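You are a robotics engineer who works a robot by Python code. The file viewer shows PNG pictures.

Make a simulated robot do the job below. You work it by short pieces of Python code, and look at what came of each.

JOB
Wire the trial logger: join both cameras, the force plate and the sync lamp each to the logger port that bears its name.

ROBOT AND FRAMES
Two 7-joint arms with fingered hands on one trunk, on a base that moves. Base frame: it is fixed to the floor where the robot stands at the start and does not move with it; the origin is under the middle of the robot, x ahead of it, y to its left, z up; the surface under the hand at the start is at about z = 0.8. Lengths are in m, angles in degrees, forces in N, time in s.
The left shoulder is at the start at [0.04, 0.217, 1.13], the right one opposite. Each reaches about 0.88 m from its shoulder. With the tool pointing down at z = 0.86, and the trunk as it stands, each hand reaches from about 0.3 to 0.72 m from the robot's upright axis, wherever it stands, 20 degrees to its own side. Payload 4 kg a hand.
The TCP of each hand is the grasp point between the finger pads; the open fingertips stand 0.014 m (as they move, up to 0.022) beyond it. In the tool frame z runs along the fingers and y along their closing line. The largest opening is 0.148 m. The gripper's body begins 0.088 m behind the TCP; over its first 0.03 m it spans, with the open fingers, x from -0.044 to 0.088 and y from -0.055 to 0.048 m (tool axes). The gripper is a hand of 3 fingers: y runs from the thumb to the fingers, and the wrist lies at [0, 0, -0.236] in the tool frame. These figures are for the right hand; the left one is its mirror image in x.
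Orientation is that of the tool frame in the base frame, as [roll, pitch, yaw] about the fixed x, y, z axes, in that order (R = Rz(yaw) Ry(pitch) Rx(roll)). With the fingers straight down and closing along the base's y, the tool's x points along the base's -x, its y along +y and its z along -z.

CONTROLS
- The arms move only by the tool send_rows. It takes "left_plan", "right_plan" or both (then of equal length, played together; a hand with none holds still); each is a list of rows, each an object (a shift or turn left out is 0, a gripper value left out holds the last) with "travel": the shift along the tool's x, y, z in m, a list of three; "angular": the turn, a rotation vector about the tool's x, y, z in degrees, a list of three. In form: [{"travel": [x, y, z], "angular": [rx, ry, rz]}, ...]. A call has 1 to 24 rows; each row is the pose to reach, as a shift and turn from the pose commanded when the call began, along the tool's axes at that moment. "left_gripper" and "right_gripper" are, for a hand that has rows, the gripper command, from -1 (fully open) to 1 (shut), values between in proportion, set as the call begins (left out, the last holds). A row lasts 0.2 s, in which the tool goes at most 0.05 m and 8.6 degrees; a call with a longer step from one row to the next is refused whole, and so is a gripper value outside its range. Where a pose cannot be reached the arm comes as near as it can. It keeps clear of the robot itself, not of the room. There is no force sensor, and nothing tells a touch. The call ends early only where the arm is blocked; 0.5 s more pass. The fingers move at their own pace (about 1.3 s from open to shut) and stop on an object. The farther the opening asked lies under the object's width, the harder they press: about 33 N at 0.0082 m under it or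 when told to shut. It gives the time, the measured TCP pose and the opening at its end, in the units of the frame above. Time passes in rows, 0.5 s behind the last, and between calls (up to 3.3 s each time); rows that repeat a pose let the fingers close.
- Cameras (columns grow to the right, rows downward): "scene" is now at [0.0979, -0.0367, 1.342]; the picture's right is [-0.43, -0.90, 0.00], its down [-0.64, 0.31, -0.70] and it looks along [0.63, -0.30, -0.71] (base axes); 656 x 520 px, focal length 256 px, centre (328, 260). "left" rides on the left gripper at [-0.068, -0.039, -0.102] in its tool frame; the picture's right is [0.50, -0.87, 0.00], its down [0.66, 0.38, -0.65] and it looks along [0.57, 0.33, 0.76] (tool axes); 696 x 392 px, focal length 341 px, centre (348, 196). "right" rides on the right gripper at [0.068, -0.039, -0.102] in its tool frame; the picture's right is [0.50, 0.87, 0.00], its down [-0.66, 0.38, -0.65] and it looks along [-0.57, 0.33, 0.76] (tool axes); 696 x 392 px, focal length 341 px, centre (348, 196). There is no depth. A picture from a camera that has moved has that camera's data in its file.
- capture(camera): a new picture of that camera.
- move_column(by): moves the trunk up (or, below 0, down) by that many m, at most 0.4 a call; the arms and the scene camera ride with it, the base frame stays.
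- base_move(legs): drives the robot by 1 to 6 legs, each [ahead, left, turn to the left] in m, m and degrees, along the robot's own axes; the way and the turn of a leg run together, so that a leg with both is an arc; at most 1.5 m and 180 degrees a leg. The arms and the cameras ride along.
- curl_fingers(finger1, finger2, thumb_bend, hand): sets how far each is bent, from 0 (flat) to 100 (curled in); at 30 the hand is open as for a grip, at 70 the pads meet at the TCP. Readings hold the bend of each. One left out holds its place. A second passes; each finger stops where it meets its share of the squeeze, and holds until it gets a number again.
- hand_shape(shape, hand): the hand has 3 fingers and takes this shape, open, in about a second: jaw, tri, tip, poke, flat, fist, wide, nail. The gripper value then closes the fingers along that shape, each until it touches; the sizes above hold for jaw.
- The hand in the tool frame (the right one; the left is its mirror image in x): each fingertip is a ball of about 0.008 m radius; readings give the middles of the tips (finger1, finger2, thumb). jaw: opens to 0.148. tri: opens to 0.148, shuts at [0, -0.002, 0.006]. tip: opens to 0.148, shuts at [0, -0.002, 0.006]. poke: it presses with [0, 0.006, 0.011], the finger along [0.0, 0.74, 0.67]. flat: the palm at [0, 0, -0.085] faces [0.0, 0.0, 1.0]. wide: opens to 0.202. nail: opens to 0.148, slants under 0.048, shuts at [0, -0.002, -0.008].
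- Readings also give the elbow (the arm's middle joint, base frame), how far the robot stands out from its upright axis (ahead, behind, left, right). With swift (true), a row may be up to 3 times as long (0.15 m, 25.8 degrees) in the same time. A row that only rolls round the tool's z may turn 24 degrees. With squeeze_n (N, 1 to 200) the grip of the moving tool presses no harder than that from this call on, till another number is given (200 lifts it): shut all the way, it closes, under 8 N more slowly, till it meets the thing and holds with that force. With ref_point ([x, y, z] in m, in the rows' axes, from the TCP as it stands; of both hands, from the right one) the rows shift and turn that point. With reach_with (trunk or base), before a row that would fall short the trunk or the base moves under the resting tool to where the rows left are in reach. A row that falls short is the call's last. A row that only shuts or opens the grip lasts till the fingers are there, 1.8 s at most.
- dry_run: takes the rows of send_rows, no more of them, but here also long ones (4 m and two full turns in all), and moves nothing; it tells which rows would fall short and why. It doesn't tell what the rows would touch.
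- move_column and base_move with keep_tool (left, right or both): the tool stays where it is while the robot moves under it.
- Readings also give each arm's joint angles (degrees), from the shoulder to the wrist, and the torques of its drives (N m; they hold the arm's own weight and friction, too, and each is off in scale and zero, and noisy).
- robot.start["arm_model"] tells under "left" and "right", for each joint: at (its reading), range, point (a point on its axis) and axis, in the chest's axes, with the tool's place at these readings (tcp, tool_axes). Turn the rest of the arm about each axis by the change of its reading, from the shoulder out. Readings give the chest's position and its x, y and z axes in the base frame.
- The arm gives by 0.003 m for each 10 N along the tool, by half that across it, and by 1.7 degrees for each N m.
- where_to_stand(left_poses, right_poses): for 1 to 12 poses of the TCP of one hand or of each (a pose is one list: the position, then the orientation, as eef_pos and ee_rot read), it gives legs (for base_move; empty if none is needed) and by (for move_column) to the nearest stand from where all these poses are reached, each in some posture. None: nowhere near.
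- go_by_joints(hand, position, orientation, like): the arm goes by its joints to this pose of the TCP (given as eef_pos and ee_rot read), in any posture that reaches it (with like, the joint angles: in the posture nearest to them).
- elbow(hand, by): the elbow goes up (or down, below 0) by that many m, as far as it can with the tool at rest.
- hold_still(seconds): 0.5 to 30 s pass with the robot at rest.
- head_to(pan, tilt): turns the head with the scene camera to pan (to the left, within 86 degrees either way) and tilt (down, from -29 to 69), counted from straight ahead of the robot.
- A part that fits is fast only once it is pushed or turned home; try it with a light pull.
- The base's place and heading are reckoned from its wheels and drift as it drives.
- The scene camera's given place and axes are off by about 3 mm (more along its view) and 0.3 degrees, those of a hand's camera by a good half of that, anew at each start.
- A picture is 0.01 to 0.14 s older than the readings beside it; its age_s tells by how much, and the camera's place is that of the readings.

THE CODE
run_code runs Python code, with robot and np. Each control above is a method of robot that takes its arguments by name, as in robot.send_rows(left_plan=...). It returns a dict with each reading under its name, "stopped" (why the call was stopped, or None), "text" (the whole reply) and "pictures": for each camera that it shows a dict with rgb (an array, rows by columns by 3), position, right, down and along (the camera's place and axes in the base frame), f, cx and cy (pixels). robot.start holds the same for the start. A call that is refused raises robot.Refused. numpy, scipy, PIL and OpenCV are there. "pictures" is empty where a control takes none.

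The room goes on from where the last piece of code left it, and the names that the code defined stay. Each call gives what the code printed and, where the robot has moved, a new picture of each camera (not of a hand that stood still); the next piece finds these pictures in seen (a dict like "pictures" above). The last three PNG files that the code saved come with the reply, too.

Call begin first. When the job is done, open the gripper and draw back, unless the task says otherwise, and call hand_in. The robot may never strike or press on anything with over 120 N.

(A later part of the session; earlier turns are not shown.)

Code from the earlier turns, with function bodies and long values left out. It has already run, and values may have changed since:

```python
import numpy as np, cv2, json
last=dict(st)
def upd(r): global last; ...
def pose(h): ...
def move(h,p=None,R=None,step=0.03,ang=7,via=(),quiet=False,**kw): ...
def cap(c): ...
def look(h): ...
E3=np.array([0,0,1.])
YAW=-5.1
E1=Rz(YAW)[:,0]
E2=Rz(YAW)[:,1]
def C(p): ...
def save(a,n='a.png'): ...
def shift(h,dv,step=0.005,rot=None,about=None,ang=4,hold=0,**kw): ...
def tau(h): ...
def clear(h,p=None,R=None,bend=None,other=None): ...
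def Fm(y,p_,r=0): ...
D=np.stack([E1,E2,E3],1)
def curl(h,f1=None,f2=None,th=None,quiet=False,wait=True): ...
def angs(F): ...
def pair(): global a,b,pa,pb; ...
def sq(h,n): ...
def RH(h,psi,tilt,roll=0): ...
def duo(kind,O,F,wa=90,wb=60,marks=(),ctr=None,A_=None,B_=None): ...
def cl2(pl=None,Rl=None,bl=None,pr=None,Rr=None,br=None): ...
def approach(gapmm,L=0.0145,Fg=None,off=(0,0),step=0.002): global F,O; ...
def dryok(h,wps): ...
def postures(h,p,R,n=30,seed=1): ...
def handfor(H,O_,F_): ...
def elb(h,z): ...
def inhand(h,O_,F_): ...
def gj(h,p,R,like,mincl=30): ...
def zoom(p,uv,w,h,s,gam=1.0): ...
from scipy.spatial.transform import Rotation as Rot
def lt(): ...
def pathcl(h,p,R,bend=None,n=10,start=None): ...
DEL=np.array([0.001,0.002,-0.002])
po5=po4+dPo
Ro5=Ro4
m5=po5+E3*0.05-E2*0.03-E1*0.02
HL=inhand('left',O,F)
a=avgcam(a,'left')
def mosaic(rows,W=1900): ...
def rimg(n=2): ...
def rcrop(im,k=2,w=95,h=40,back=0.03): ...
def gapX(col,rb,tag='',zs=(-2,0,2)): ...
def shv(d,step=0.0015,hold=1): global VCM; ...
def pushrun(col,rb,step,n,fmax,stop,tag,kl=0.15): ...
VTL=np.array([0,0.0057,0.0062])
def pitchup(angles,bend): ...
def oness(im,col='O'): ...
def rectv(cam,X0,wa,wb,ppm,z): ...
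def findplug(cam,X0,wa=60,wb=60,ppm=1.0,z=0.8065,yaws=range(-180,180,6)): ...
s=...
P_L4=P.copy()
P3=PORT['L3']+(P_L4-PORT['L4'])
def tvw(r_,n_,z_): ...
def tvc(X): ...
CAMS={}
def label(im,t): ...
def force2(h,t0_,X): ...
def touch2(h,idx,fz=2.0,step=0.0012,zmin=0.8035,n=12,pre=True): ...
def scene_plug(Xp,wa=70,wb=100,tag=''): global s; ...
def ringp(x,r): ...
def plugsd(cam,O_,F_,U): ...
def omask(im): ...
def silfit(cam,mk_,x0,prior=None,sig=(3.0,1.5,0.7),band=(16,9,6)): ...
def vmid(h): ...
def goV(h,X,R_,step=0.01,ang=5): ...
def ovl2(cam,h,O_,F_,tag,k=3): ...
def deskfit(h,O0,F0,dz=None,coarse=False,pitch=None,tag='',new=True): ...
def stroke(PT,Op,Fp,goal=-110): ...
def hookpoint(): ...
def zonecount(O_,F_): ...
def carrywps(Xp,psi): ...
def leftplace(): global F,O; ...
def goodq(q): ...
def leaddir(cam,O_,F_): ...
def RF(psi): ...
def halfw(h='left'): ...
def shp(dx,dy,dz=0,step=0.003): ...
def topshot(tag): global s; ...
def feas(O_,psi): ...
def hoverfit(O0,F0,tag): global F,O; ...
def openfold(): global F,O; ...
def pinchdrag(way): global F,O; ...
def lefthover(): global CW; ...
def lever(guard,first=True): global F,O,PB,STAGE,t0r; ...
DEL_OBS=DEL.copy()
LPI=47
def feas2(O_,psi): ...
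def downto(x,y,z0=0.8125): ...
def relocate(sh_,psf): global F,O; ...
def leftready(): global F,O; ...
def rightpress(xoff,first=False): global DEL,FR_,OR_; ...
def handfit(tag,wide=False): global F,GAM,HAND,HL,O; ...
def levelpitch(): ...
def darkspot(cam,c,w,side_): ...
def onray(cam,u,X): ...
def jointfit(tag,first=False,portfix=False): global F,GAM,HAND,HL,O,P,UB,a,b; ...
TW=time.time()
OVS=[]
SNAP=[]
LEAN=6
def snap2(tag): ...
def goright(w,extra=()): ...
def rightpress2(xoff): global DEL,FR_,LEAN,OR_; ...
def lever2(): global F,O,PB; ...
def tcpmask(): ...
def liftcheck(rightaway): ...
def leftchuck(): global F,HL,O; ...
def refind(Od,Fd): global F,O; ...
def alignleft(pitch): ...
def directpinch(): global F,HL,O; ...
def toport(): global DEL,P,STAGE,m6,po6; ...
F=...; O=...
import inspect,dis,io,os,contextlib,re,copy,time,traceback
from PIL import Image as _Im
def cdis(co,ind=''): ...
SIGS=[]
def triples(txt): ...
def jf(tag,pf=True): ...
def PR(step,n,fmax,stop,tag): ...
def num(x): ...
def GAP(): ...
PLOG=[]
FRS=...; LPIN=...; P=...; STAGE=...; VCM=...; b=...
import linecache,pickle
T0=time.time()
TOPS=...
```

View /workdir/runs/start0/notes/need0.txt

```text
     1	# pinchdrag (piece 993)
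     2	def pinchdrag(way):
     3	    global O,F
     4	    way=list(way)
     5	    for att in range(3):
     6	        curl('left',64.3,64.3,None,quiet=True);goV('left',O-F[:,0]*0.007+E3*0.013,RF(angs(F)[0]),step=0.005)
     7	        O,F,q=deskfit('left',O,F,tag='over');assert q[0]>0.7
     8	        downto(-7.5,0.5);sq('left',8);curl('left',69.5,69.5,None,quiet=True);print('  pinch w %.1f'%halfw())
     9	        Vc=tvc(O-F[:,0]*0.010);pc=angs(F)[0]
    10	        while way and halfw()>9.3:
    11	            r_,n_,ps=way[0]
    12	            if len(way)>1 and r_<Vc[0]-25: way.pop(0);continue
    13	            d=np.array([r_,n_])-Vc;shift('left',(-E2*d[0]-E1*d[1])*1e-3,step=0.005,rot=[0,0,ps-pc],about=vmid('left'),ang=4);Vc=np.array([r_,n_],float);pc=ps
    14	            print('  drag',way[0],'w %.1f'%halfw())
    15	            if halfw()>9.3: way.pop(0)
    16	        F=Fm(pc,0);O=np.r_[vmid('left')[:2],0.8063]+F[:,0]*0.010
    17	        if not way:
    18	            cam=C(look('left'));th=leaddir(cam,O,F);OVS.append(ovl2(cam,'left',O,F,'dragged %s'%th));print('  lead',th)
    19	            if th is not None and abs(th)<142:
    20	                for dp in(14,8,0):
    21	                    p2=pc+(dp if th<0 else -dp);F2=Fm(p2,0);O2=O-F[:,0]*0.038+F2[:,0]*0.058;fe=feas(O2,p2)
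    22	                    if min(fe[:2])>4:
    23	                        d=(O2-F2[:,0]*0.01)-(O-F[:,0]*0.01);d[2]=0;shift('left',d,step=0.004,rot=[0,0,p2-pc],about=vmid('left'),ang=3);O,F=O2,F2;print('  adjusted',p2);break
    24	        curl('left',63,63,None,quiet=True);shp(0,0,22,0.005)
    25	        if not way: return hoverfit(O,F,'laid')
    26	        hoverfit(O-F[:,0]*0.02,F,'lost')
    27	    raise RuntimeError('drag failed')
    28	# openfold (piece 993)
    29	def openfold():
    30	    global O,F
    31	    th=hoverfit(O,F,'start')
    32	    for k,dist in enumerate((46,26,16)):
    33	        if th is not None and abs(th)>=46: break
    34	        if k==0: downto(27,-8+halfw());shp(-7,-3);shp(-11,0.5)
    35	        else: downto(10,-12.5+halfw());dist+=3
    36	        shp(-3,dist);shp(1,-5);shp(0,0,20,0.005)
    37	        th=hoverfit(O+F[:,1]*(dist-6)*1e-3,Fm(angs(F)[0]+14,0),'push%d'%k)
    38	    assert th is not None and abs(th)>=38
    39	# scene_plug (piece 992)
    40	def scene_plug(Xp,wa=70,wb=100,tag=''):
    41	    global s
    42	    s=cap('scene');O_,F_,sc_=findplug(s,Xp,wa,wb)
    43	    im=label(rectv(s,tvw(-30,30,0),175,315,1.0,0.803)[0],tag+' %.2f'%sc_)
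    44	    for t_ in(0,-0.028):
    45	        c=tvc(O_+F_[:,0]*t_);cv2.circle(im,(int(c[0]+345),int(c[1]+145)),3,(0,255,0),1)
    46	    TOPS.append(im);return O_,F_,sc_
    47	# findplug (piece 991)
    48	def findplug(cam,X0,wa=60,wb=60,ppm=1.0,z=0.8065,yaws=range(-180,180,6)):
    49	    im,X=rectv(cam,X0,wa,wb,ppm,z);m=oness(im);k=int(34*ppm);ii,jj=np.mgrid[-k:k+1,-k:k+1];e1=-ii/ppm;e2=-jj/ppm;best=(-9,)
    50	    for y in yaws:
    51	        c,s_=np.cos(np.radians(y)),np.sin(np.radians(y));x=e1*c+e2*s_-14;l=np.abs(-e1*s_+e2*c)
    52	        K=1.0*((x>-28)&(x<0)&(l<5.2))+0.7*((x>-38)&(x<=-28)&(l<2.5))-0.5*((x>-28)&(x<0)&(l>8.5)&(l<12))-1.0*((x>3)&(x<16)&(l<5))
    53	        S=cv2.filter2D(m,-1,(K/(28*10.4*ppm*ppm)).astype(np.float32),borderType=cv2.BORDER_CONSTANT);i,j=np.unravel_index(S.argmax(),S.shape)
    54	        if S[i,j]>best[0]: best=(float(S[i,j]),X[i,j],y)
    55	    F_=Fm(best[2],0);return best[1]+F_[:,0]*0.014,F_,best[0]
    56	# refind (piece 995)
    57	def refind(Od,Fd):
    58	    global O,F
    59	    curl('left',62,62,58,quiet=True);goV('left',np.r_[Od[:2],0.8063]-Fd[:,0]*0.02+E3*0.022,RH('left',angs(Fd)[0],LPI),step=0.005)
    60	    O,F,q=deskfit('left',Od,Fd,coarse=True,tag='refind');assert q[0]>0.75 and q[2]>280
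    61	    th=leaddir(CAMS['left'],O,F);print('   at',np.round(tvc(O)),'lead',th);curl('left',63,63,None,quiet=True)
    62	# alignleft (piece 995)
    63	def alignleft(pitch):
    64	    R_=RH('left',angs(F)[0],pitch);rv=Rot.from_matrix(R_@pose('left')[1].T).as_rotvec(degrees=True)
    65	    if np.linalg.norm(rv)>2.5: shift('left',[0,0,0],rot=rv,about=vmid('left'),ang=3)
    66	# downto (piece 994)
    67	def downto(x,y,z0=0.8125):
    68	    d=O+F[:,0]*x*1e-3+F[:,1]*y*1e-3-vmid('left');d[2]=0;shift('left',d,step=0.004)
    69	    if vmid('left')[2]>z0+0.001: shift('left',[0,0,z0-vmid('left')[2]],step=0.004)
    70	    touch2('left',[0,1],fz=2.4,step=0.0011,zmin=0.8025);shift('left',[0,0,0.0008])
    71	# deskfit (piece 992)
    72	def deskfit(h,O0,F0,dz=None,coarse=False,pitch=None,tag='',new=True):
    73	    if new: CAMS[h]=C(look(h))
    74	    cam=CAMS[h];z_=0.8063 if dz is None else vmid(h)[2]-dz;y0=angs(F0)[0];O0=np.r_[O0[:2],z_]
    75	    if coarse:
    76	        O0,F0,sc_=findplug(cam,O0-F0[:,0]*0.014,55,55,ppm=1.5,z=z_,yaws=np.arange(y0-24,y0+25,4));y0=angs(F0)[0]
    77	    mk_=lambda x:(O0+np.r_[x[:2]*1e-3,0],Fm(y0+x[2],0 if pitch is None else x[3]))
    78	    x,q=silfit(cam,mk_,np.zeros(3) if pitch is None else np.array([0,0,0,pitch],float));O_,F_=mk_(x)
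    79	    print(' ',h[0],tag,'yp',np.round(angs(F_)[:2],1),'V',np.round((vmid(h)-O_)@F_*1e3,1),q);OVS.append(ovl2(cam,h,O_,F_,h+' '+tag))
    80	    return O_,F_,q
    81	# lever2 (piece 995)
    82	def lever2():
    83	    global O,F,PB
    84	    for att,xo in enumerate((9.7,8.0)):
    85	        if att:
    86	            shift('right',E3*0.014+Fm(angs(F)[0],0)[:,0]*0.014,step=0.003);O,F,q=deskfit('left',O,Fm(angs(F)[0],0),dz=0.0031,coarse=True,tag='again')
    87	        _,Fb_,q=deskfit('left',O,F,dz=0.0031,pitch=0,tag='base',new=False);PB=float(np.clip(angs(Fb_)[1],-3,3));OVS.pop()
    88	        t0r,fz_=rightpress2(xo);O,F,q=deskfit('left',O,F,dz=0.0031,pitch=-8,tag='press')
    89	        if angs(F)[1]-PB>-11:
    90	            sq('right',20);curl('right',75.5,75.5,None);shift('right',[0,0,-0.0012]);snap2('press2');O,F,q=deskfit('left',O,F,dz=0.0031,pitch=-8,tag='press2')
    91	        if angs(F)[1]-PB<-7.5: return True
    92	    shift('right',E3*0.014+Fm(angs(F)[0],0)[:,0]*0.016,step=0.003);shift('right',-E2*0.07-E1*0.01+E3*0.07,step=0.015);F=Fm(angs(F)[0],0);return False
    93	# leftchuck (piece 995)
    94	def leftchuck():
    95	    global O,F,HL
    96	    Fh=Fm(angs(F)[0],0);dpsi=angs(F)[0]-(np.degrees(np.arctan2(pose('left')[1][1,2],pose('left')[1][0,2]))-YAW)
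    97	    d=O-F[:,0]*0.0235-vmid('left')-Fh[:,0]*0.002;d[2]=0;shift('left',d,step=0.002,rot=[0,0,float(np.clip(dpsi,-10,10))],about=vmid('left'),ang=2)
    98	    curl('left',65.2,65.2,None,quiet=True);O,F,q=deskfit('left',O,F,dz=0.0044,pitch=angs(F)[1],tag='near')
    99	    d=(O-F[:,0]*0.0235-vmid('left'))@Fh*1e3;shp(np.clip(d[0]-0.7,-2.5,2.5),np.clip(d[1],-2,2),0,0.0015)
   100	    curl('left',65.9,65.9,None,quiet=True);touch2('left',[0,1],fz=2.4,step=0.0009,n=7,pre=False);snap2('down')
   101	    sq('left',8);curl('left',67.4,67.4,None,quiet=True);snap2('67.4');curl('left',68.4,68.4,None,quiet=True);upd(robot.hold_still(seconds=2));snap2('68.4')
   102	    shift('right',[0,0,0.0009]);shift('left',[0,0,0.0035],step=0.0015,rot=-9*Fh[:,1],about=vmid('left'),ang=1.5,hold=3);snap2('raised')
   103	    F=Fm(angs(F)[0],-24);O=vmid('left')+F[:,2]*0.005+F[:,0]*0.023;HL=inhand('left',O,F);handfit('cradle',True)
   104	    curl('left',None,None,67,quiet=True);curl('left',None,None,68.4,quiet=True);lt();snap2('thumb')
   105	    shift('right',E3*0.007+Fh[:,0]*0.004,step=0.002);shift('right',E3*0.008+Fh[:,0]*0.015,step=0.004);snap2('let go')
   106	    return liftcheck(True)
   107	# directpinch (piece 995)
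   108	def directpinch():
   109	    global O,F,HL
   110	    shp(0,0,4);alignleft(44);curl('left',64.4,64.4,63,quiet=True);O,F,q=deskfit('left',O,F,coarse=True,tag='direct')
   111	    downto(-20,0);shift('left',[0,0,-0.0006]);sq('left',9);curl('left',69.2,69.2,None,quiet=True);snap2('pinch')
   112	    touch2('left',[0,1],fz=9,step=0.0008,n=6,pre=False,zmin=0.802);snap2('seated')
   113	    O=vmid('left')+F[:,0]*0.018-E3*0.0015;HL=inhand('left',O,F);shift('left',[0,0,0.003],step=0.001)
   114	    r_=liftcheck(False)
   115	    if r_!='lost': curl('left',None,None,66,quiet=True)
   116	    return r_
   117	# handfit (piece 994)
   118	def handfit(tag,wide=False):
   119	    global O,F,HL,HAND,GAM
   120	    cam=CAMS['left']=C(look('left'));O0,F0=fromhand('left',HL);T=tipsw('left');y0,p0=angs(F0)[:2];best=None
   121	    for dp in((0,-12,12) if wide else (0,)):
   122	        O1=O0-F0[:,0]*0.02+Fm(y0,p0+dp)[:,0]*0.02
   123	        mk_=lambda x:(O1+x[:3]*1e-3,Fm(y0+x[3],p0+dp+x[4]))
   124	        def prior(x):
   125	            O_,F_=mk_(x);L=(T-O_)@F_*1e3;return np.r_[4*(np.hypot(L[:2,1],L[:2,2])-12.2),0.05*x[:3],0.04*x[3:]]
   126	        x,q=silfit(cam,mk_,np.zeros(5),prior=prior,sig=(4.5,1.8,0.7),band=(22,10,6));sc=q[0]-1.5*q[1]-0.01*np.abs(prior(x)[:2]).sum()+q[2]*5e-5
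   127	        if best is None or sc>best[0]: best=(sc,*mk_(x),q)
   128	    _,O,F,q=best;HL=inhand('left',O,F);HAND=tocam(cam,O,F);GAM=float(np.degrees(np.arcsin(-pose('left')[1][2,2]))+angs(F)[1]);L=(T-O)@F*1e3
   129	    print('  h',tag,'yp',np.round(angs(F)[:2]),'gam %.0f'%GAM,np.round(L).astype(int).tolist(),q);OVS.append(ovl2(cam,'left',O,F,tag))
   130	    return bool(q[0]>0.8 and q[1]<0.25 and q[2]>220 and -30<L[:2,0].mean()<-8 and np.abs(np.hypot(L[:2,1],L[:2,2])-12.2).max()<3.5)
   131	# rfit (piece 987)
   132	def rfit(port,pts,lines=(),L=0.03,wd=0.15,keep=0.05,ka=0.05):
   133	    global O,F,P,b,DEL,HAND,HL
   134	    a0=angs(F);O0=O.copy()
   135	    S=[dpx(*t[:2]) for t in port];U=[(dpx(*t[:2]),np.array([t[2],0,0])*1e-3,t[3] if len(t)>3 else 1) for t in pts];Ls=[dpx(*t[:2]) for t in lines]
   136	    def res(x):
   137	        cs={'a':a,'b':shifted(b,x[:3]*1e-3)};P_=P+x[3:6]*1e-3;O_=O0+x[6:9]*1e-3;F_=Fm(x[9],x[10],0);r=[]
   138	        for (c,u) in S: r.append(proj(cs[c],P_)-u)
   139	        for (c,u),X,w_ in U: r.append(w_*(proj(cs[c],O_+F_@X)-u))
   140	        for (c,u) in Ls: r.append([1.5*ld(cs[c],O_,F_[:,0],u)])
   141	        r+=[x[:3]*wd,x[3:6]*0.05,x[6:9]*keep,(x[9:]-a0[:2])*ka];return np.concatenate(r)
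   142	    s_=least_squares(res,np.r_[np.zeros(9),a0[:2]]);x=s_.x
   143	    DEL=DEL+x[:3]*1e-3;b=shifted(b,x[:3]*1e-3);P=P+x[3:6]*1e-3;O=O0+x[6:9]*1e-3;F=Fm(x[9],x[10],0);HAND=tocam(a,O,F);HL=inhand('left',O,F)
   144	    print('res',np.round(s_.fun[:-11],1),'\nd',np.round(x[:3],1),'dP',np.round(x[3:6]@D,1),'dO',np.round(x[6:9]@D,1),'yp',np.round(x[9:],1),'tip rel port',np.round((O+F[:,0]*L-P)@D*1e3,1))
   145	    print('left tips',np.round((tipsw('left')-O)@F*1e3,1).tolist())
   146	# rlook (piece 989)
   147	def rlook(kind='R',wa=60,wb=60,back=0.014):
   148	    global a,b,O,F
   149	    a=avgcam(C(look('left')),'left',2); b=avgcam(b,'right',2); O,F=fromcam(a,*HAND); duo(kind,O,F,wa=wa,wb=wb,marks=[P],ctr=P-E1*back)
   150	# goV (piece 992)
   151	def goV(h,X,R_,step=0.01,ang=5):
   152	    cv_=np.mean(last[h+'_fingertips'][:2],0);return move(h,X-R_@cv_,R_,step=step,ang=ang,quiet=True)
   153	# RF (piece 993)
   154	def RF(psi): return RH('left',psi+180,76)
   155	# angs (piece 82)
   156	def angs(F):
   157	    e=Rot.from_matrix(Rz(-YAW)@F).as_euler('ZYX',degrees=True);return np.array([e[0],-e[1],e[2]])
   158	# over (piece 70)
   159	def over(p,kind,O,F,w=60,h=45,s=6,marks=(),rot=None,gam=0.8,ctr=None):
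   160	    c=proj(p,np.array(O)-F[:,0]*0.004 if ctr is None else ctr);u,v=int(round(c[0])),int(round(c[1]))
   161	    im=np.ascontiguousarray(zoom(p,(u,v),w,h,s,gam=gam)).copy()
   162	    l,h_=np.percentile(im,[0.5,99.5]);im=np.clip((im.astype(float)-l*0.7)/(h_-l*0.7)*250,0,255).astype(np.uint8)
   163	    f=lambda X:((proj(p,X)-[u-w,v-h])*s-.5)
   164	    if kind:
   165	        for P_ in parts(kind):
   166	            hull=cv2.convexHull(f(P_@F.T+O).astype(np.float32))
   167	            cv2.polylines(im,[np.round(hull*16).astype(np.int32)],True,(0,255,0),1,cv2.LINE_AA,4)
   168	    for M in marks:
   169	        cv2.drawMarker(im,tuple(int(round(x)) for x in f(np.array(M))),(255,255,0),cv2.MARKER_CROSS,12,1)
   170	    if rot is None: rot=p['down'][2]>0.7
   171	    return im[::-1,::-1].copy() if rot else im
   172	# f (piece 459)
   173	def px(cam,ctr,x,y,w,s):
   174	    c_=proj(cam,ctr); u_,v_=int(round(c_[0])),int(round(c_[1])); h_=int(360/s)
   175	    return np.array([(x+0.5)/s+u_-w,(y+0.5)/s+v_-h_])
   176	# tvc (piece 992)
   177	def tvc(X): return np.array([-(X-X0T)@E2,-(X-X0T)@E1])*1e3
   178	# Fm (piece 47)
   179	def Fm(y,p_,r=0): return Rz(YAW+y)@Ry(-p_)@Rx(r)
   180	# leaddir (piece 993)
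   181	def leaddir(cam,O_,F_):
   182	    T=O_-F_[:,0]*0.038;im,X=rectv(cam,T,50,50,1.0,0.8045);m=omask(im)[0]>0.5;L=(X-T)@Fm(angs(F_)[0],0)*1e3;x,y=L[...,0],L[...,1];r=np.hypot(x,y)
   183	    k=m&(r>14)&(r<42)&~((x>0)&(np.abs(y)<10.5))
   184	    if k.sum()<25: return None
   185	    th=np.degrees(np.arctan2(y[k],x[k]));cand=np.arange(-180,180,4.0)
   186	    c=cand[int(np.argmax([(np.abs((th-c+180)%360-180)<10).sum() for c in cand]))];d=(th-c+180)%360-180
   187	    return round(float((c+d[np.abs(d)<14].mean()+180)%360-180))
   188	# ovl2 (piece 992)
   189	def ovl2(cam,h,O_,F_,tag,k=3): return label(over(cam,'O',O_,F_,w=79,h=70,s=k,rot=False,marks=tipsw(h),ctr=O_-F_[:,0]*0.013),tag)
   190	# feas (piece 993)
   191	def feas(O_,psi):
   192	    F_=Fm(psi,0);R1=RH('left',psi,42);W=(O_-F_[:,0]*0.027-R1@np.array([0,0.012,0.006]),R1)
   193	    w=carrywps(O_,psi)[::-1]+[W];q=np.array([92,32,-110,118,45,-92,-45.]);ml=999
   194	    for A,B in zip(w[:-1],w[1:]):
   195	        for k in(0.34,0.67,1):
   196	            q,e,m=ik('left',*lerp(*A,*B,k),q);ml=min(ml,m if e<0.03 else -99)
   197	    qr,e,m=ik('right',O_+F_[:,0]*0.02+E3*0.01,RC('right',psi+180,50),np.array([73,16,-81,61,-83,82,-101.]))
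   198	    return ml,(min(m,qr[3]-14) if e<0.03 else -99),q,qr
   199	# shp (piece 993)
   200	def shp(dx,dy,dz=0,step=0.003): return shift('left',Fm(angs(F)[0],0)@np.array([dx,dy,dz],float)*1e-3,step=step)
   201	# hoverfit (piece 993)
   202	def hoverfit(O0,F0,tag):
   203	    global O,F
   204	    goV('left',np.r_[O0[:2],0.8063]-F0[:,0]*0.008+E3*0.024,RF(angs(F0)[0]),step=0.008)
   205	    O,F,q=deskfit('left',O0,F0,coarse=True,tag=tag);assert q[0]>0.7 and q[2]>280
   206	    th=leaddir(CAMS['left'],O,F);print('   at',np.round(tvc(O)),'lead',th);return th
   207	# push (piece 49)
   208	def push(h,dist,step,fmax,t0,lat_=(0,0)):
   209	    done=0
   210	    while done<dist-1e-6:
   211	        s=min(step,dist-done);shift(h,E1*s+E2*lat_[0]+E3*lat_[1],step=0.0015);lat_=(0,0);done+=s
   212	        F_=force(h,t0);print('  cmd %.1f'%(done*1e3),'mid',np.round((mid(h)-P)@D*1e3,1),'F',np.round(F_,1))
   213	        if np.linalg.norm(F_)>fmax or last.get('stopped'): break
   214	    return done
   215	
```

View /workdir/runs/start0/notes/need1.txt

```text
     1	# rectv (piece 991)
     2	def rectv(cam,X0,wa,wb,ppm,z):
     3	    ii,jj=np.mgrid[0:int(2*wa*ppm),0:int(2*wb*ppm)]
     4	    X=np.r_[X0[:2],z]+((wa-(ii+.5)/ppm)[...,None]*E1+(wb-(jj+.5)/ppm)[...,None]*E2)*1e-3
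     5	    U=(proj(cam,X.reshape(-1,3))-0.5).reshape(ii.shape+(2,)).astype(np.float32)
     6	    return cv2.remap(cam['rgb'],U[...,0].copy(),U[...,1].copy(),cv2.INTER_CUBIC),X
     7	# tvw (piece 992)
     8	def tvw(r_,n_,z_): return X0T-E2*r_*1e-3-E1*n_*1e-3+E3*z_
     9	# z (piece 201)
    10	def z(im,x0,y0,x1,y1,s): return cv2.resize(im[y0:y1,x0:x1],None,fx=s,fy=s,interpolation=cv2.INTER_CUBIC)
    11	# oness (piece 991)
    12	def oness(im,col='O'):
    13	    im=im.astype(np.float32);R_,G_,B_=im[...,0],im[...,1],im[...,2]
    14	    h=(G_-B_+4)/np.maximum(R_-B_+15,1);m=np.clip((R_-B_+5)/(0.78*np.maximum(R_,60)),0,1)*(R_-B_>12)
    15	    return (m*((h>0.22)&(h<0.66)) if col=='O' else m*(h<=0.22)).astype(np.float32)
    16	# RH (piece 119)
    17	def RH(h,psi,tilt,roll=0): return Rchuck(h,Fm(psi+180,tilt))@Rz(roll)   # chuck from the rear, hand raised by tilt
    18	# silfit (piece 992)
    19	def silfit(cam,mk_,x0,prior=None,sig=(3.0,1.5,0.7),band=(16,9,6)):
    20	    m,ok=omask(cam['rgb']);x=np.r_[x0,0.0]
    21	    for s_,bd in zip(sig,band):
    22	        O_,F_=mk_(x[:-1]);c=proj(cam,O_-F_[:,0]*0.018).astype(int)
    23	        jj,ii=np.meshgrid(np.arange(max(0,c[0]-80),min(696,c[0]+80)),np.arange(max(0,c[1]-80),min(392,c[1]+80)));jj=jj.ravel();ii=ii.ravel()
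    24	        U=np.stack([jj+.5,ii+.5],1);d=plugsd(cam,O_,F_,U);A=proj(cam,O_-F_[:,0]*0.034);e=proj(cam,O_)-A
    25	        k=(d<bd)&ok[ii,jj]&((U-A)@e>0);U=U[k];mv=m[ii[k],jj[k]]
    26	        def res(x):
    27	            d=plugsd(cam,*mk_(x[:-1]),U)-x[-1]
    28	            return np.r_[1/(1+np.exp(np.clip(d/s_,-30,30)))-mv,3.0*x[-1],prior(x[:-1]) if prior else []]
    29	        x=least_squares(res,x,max_nfev=20).x
    30	    d=plugsd(cam,*mk_(x[:-1]),U)-x[-1];ins=d<-1.5;out=(d>1.5)&(d<5)
    31	    return x[:-1],(round(float(mv[ins].mean()),2) if ins.any() else 0,round(float(mv[out].mean()),2) if out.any() else 1,int(ins.sum()),round(float(x[-1]),1))
    32	# rightpress2 (piece 995)
    33	def rightpress2(xoff):
    34	    global DEL,OR_,FR_,LEAN
    35	    psi=angs(F)[0];e1=Fm(psi,0)[:,0];far=pose('right')[1][2,2]>-0.95
    36	    if far:
    37	        curl('right',58,58,None,quiet=True);curl('right',None,None,0,quiet=True);upd(robot.hold_still(seconds=1.5))
    38	        th=np.array(last['right_fingertips'])[2]*1e3;LEAN=float(np.clip(np.degrees((5-th[2]-5.5)/(2-th[1])),2,7));print('  thumb',np.round(th),'lean %.1f'%LEAN)
    39	    curl('right',61,61,None,quiet=True)
    40	    Rr=RH('right',psi,90+LEAN);cv_=np.mean(last['right_fingertips'][:2],0);X=np.r_[O[:2],0.8063]+e1*0.034+E3*0.03
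    41	    w=([(np.array([0.50,-0.46,1.0]),RH('right',40,75))] if far else [])+([(X+e1*0.012-E2*0.04+E3*0.09-Rr@cv_,Rr)] if vmid('right')[2]>0.87 else [])+[(X-Rr@cv_,Rr)]
    42	    goright(w,[(X-e1*0.03-E3*0.03-Rr@cv_,Rr)])
    43	    OR_,FR_,q=deskfit('right',O,F,coarse=True,tag='high');assert q[0]>0.6 and q[2]>200
    44	    d=OR_+e1*0.026-vmid('right');d[2]=0;shift('right',d,step=0.005);shift('right',[0,0,0.8135-vmid('right')[2]],step=0.005)
    45	    touch2('right',[0,1],fz=2.4,step=0.0013,zmin=0.802);shift('right',[0,0,0.0008])
    46	    OR_,FR_,q=deskfit('right',OR_,FR_,dz=0.0027,tag='down');assert q[0]>0.6 and q[2]>200
    47	    p_,R_=pose('right');rel_=p_-OR_+E3*0.011;DEL=O-OR_
    48	    shift('right',E3*0.011,step=0.004);sq('right',12);curl('right',68,68,None,quiet=True);curl('right',72.5,72.5,None)
    49	    d=e1*xoff*1e-3+E3*0.0118-rel_-R_@np.mean(last['right_fingertips'][:2],0);p_,R_=pose('right')
    50	    c=cl2(pr=p_+d,Rr=R_),cl2(pr=p_+d-E3*0.009,Rr=R_);print('  DEL',np.round(DEL*1e3,1),[(float(t[0]),t[1],t[2]) for t in c])
    51	    if min(c[0][0],c[1][0])<-6: shp(-3,0)
    52	    shift('right',d,step=0.003);snap2('over pin')
    53	    r_=touch2('right',[0,1],fz=2.6,step=0.0014,zmin=0.802,n=11);snap2('press');return r_
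    54	# near (piece 83)
    55	def near(kind,h='left',obs='right',wa=(9,9),wb=(5,7),fit=True,**fk_):
    56	    global pa,pb,a2,b2,O,F,P,HAND
    57	    mk='U' if kind in 'PB' else kind
    58	    a,b=both(kind,P,h,obs)
    59	    ua=findu(pa,a,P,*wa);ub=findu(pb,b,P,*wb)
    60	    if ua is None or ub is None: print('port not found',ua,ub);a2,b2=a,b
    61	    else: P,a2,b2=portpair(a,b,ua,ub)
    62	    O,F=fromcam(a2,*HAND)
    63	    if fit: O,F=autofit([a2,b2],kind,O,F,rads=(4,2),**fk_);HAND=tocam(a2,O,F)
    64	    show(mk,back=-0.003 if mk!='R' else -0.015);print('tips in plug',inhand(h))
    65	# inhand (piece 249)
    66	def inhand(h,O_,F_): p_,R_=pose(h);return (R_.T@(O_-p_-(DEL if h=='right' else 0)),R_.T@F_)
    67	# liftcheck (piece 995)
    68	def liftcheck(rightaway):
    69	    shift('left',[0,0,0.013],step=0.0015,hold=5);snap2('lift');m1=tcpmask();H0=HL;ok=handfit('lift',True);lt()
    70	    if rightaway: shift('right',-E2*0.07-E1*0.01+E3*0.07,step=0.015)
    71	    shift('left',[0,0,0.016],step=0.003,hold=8);snap2('lift2');m2=tcpmask();iou=(m1&m2).sum()/max(1,(m1|m2).sum());print('  iou %.2f'%iou,m2.sum())
    72	    ok=handfit('lift2',True)
    73	    return ('good' if ok else 'odd') if (iou>0.45 and m2.sum()>250) or (ok and iou>0.3) else 'lost'
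    74	# levelpitch (piece 994)
    75	def levelpitch():
    76	    for pg in np.arange(0,-13,-1.5):
    77	        if clear('left',*handfor(HL,P-E1*0.012,Fm(0,pg)))['desk']>=7: return float(pg)
    78	    return -12.
    79	# handfor (piece 233)
    80	def handfor(H,O_,F_): R=F_@H[1].T;return O_-R@H[0],R
    81	# elb (piece 237)
    82	def elb(h,z):
    83	    by=z-last[h+'_elbow'][2]
    84	    if abs(by)>0.01: upd(robot.elbow(hand=h,by=float(by)))
    85	    print('  elbow',last[h+'_elbow'],last[h+'_joint angles'])
    86	# carry (piece 67)
    87	def carry(h,kind,wps,tol=2.5,step=0.008,ang=4,box=(325,120,385,175)):
    88	    s0=sig(cap(h),kind,box);c=np.mean(last[h+'_fingertips'][:2],0)
    89	    for G,R in wps:
    90	        move(h,np.array(G)-R@c,R,step=step,ang=ang,quiet=True);s=sig(cap(h),kind,box)
    91	        print('  at',np.round(mid(h),3),'sig',np.round(s-s0,1),'open %.1f'%(1e3*np.linalg.norm(np.diff(last[h+'_fingertips'][:2],axis=0))))
    92	        if np.abs(s-s0)[:2].max()>tol or last.get('stopped'): return False
    93	    return True
    94	# cl2 (piece 137)
    95	def cl2(pl=None,Rl=None,bl=None,pr=None,Rr=None,br=None):
    96	    S=spheres('left',pl,Rl,bl);T=spheres('right',pr,Rr,br);T[:,:3]+=DEL
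    97	    d=np.linalg.norm(S[:,None,:3]-T[None,:,:3],axis=2)-S[:,None,3]-T[None,:,3];i,j=np.unravel_index(d.argmin(),d.shape);return round(d.min()*1e3,1),int(i),int(j)
    98	# fromhand (piece 751)
    99	def fromhand(h,H):
   100	    p_,R_=pose(h);return p_+R_@H[0]+(DEL if h=='right' else 0),R_@H[1]
   101	# sig (piece 67)
   102	def sig(p,kind,box=(325,120,385,175)):
   103	    m=cmask(p,kind)[box[1]:box[3],box[0]:box[2]];vv,uu=np.nonzero(m)
   104	    return np.array([uu.mean(),vv.mean(),len(uu)]) if len(uu) else np.zeros(3)
   105	# sc (piece 738)
   106	sc=lambda x,y:onz(s,300-130+x/6,285-70+y/6,0.809)
   107	# tocam (piece 48)
   108	def tocam(p,O,F): return CM(p).T@(O-p['position']),CM(p).T@F
   109	# dpx (piece 789)
   110	def dpx(x,y):
   111	    if isinstance(x,str): return (x,np.array(y,float))
   112	    return _dpx(x,y)
   113	# shifted (piece 96)
   114	def shifted(c,d):
   115	    c=dict(c);c['position']=np.array(c['position'])+d;return c
   116	# ld (piece 107)
   117	def ld(c,O_,e,u):
   118	    A=proj(c,O_);B=proj(c,O_+e*0.01);n=(B-A)/np.linalg.norm(B-A);return n[0]*(u[1]-A[1])-n[1]*(u[0]-A[0])
   119	# rel (piece 589)
   120	def rel(p0,Ra,p,R):
   121	    return {'travel':[float(v) for v in Ra.T@(np.array(p,float)-p0)],'angular':[float(v) for v in Rot.from_matrix(Ra.T@R).as_rotvec(degrees=True)]}
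   122	# avgcam (piece 788)
   123	def avgcam(c,h,n=3):
   124	    c=dict(c);c['rgb']=np.mean([cap(h)['rgb'].astype(np.float32) for _ in range(n)],0).astype(np.uint8);return c
   125	# fromcam (piece 48)
   126	def fromcam(p,Oc,Fc): return p['position']+CM(p)@Oc,CM(p)@Fc
   127	# Rz (piece 5)
   128	def Rz(a): return Rot.from_euler('z',a,degrees=True).as_matrix()
   129	# parts (piece 35)
   130	def parts(kind):
   131	    # plug frame: origin at the centre of the body's front face, x to the tip
   132	    m=MOD[kind];a=np.linspace(0,2*np.pi,24,endpoint=False)
   133	    ring=lambda x,r:np.stack([np.full(24,x),r*np.cos(a),r*np.sin(a)],1)
   134	    box=lambda x,w,h:np.array([[x,sy*w,sz*h] for sy,sz in[(1,1),(1,-1),(-1,-1),(-1,1)]])
   135	    if kind=='U':
   136	        return [np.vstack([box(0,.008,.004),box(-m['B'],.008,.004)]),np.vstack([box(0,.006,.00225),box(.0068,.006,.00225),box(.009,.0045,.0008)]),np.vstack([ring(-m['B'],.0035),ring(-m['B']-.01,.0025)])]
   137	    return [np.vstack([ring(0,m['rb']),ring(-m['B'],m['rb'])]),np.vstack([ring(0,m['rp']),ring(m['L']-m['rp']*.7,m['rp']),ring(m['L'],m['rp']*.4)]),np.vstack([ring(-m['B'],.0036),ring(-m['B']-.01,.0026)])]
   138	# px (piece 459)
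   139	def px(cam,ctr,x,y,w,s):
   140	    c_=proj(cam,ctr); u_,v_=int(round(c_[0])),int(round(c_[1])); h_=int(360/s)
   141	    return np.array([(x+0.5)/s+u_-w,(y+0.5)/s+v_-h_])
   142	# interp (piece 6)
   143	def interp(p0,Ra,p,R,step,ang):
   144	    rv=Rot.from_matrix(Ra.T@R).as_rotvec()
   145	    n=max(1,int(np.ceil(max(np.linalg.norm(p-p0)/step,np.degrees(np.linalg.norm(rv))/ang))))
   146	    return [(p0+(p-p0)*k/n,Ra@Rot.from_rotvec(rv*k/n).as_matrix()) for k in range(1,n+1)]
   147	# send (piece 6)
   148	def send(h,poses,start=None,**kw):
   149	    p0,Ra=start if start is not None else pose(h)
   150	    r=None
   151	    while poses:
   152	        ch,poses=poses[:24],poses[24:]
   153	        r=upd(robot.send_rows(**{h+'_plan':[rel(p0,Ra,p,R) for p,R in ch]},**kw))
   154	        PIC.update(r['pictures'])
   155	        if r.get('stopped'): print(r['text'][-600:]);break
   156	        p0,Ra=ch[-1]
   157	    return r
   158	# Ry (piece 5)
   159	def Ry(a): return Rot.from_euler('y',a,degrees=True).as_matrix()
   160	# Rx (piece 5)
   161	def Rx(a): return Rot.from_euler('x',a,degrees=True).as_matrix()
   162	# corr (piece 18)
   163	def corr(p,x):
   164	    C=np.stack([p['right'],p['down'],p['along']],1);U,_,Wt=np.linalg.svd(C);C=U@Wt
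   165	    C2=C@Rot.from_rotvec(np.radians(x[3:6])).as_matrix()
   166	    q=dict(p);q['position']=np.array(p['position'])+C@x[:3]*1e-3;q['right'],q['down'],q['along']=C2.T;return q
   167	# omask (piece 992)
   168	def omask(im):
   169	    im=im.astype(np.float32);R_,G_,B_=im[...,0],im[...,1],im[...,2]
   170	    sat=(R_-B_)/np.maximum(R_,45);h=(G_-B_)/np.maximum(R_-B_,1)
   171	    m=(np.clip((sat-0.3)/0.25,0,1)*((h>0.2)&(h<0.72))).astype(np.float32)
   172	    teal=((G_-R_)/np.maximum(G_,30)>0.26).astype(np.uint8)
   173	    return m,~((cv2.dilate(teal,np.ones((5,5),np.uint8))>0)&(m<0.9))
   174	# carrywps (piece 992)
   175	def carrywps(Xp,psi):
   176	    return [(np.r_[Xp[:2]*0.55+(P3-E1*0.10)[:2]*0.45,0.895],RH('left',psi*0.5,30)),(P3-E1*0.085+E3*0.045,RH('left',0,16)),(P3-E1*0.06,RH('left',0,10))]
   177	# ik (piece 20)
   178	def ik(h,p,R,q0,w=0.002):
   179	    rg=np.array(AM[h]['range']);mid=rg.mean(1);hw=(rg[:,1]-rg[:,0])/2
   180	    def f(q):
   181	        X,RR=fk(h,q)
   182	        return np.r_[(X-p)*10,Rot.from_matrix(RR@R.T).as_rotvec()*3,w*10*((q-mid)/hw)**3]
   183	    s=least_squares(f,np.clip(q0,rg[:,0]+1,rg[:,1]-1),bounds=(rg[:,0],rg[:,1]),x_scale=50,max_nfev=60)
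   184	    e=np.linalg.norm(s.fun[:6]);m=np.minimum(s.x-rg[:,0],rg[:,1]-s.x).min()
   185	    return s.x,e,m
   186	# lerp (piece 699)
   187	def lerp(p0,R0,p1,R1,k): return p0+(p1-p0)*k,Rot.from_rotvec(Rot.from_matrix(R1@R0.T).as_rotvec()*k).as_matrix()@R0
   188	# RC (piece 30)
   189	def RC(h,psi,th,roll=0): return Rt(h,psi,th,-60 if h=='right' else 60,roll)
   190	# mid (piece 39)
   191	def mid(h): return tipsw(h)[:2].mean(0)
   192	# Rchuck (piece 87)
   193	def Rchuck(h,F_):
   194	    # tool z against the plug's direction, thumb up
   195	    z=-F_[:,0];y=-F_[:,2];return np.stack([np.cross(y,z),y,z],1)
   196	# rpy2R (piece 5)
   197	def rpy2R(r): return Rot.from_euler('xyz',r,degrees=True).as_matrix()
   198	# touch (piece 39)
   199	def touch(h,fz=2.5,step=0.001,maxd=0.012):
   200	    t0=tau(h)
   201	    for i in range(int(maxd/step+.5)):
   202	        shift(h,[0,0,-step]);F=force(h,t0);print('  z',np.round((tipsw(h)[:2,2]-ZT)*1e3,1),'F',np.round(F,1))
   203	        if F[2]>fz: break
   204	    return t0
   205	# stack (piece 479)
   206	def stack(h,n=6):
   207	    return np.mean([cap(h)['rgb'].astype(float) for _ in range(n)],0)
   208	# plugsd (piece 992)
   209	def plugsd(cam,O_,F_,U):
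   210	    ds=[]
   211	    for X in OPARTS:
   212	        Q=proj(cam,X@F_.T+O_);H=Q[cv2.convexHull(np.ascontiguousarray(Q,np.float32),returnPoints=False).ravel()]
   213	        e=np.roll(H,-1,0)-H;L=np.linalg.norm(e,axis=1);k=L>0.02;n=np.stack([e[:,1],-e[:,0]],1)[k]/L[k,None];Hk=H[k]
   214	        n=n*np.sign(((Hk-H.mean(0))*n).sum(1))[:,None];ds.append((U@n.T-(Hk*n).sum(1)).max(1))
   215	    return np.minimum(ds[0],ds[1])
   216	# obs (piece 746)
   217	def obs(h,p=None,R=None,bend=None):
   218	    S=spheres(h,p,R,bend);return round(1e3*(np.linalg.norm(S[:,None,:3]-OBS[None,:,:3],axis=2)-S[:,None,3]-OBS[None,:,3]).min())
   219	# mk (piece 819)
   220	def mk(seq,Xd):
   221	    WP=[]
   222	    for f_,y_ in seq:
   223	        X_=O0_+(Xd-O0_)*f_;X_[2]=0.88
   224	        p_,R_=handfor(HL,X_,Fm(*y_));WP.append((p_,R_))
   225	    return WP
   226	# both (piece 640)
   227	def both(dl,dr,n=1,hold=1):
   228	    pl,Rl=pose('left');pr,Rr=pose('right');kw={}
   229	    dl=D@np.array(dl,float)*1e-3;dr=D@np.array(dr,float)*1e-3
   230	    ks=[(k+1)/n for k in range(n)]+[1]*hold
   231	    if np.any(dl): kw['left_plan']=[rel(pl,Rl,pl+dl*k,Rl) for k in ks]
   232	    if np.any(dr): kw['right_plan']=[rel(pr,Rr,pr+dr*k,Rr) for k in ks]
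   233	    r=upd(robot.send_rows(**kw))
   234	    if r.get('stopped'): print('STOPPED',r['stopped'])
   235	# findu (piece 83)
   236	def findu(p,c,X,w,h):
   237	    u=blob(p,proj(c,X),w,h)
   238	    if u is None: u=blob(p,proj(c,X),w+4,h+4)
   239	    return u
   240	# portpair (piece 47)
   241	def portpair(a,b,ua,ub):
   242	    X,res=tri([(a,*ua),(b,*ub)]);print('port',X,res);return X,align(a,X,ua),align(b,X,ub)
   243	
```

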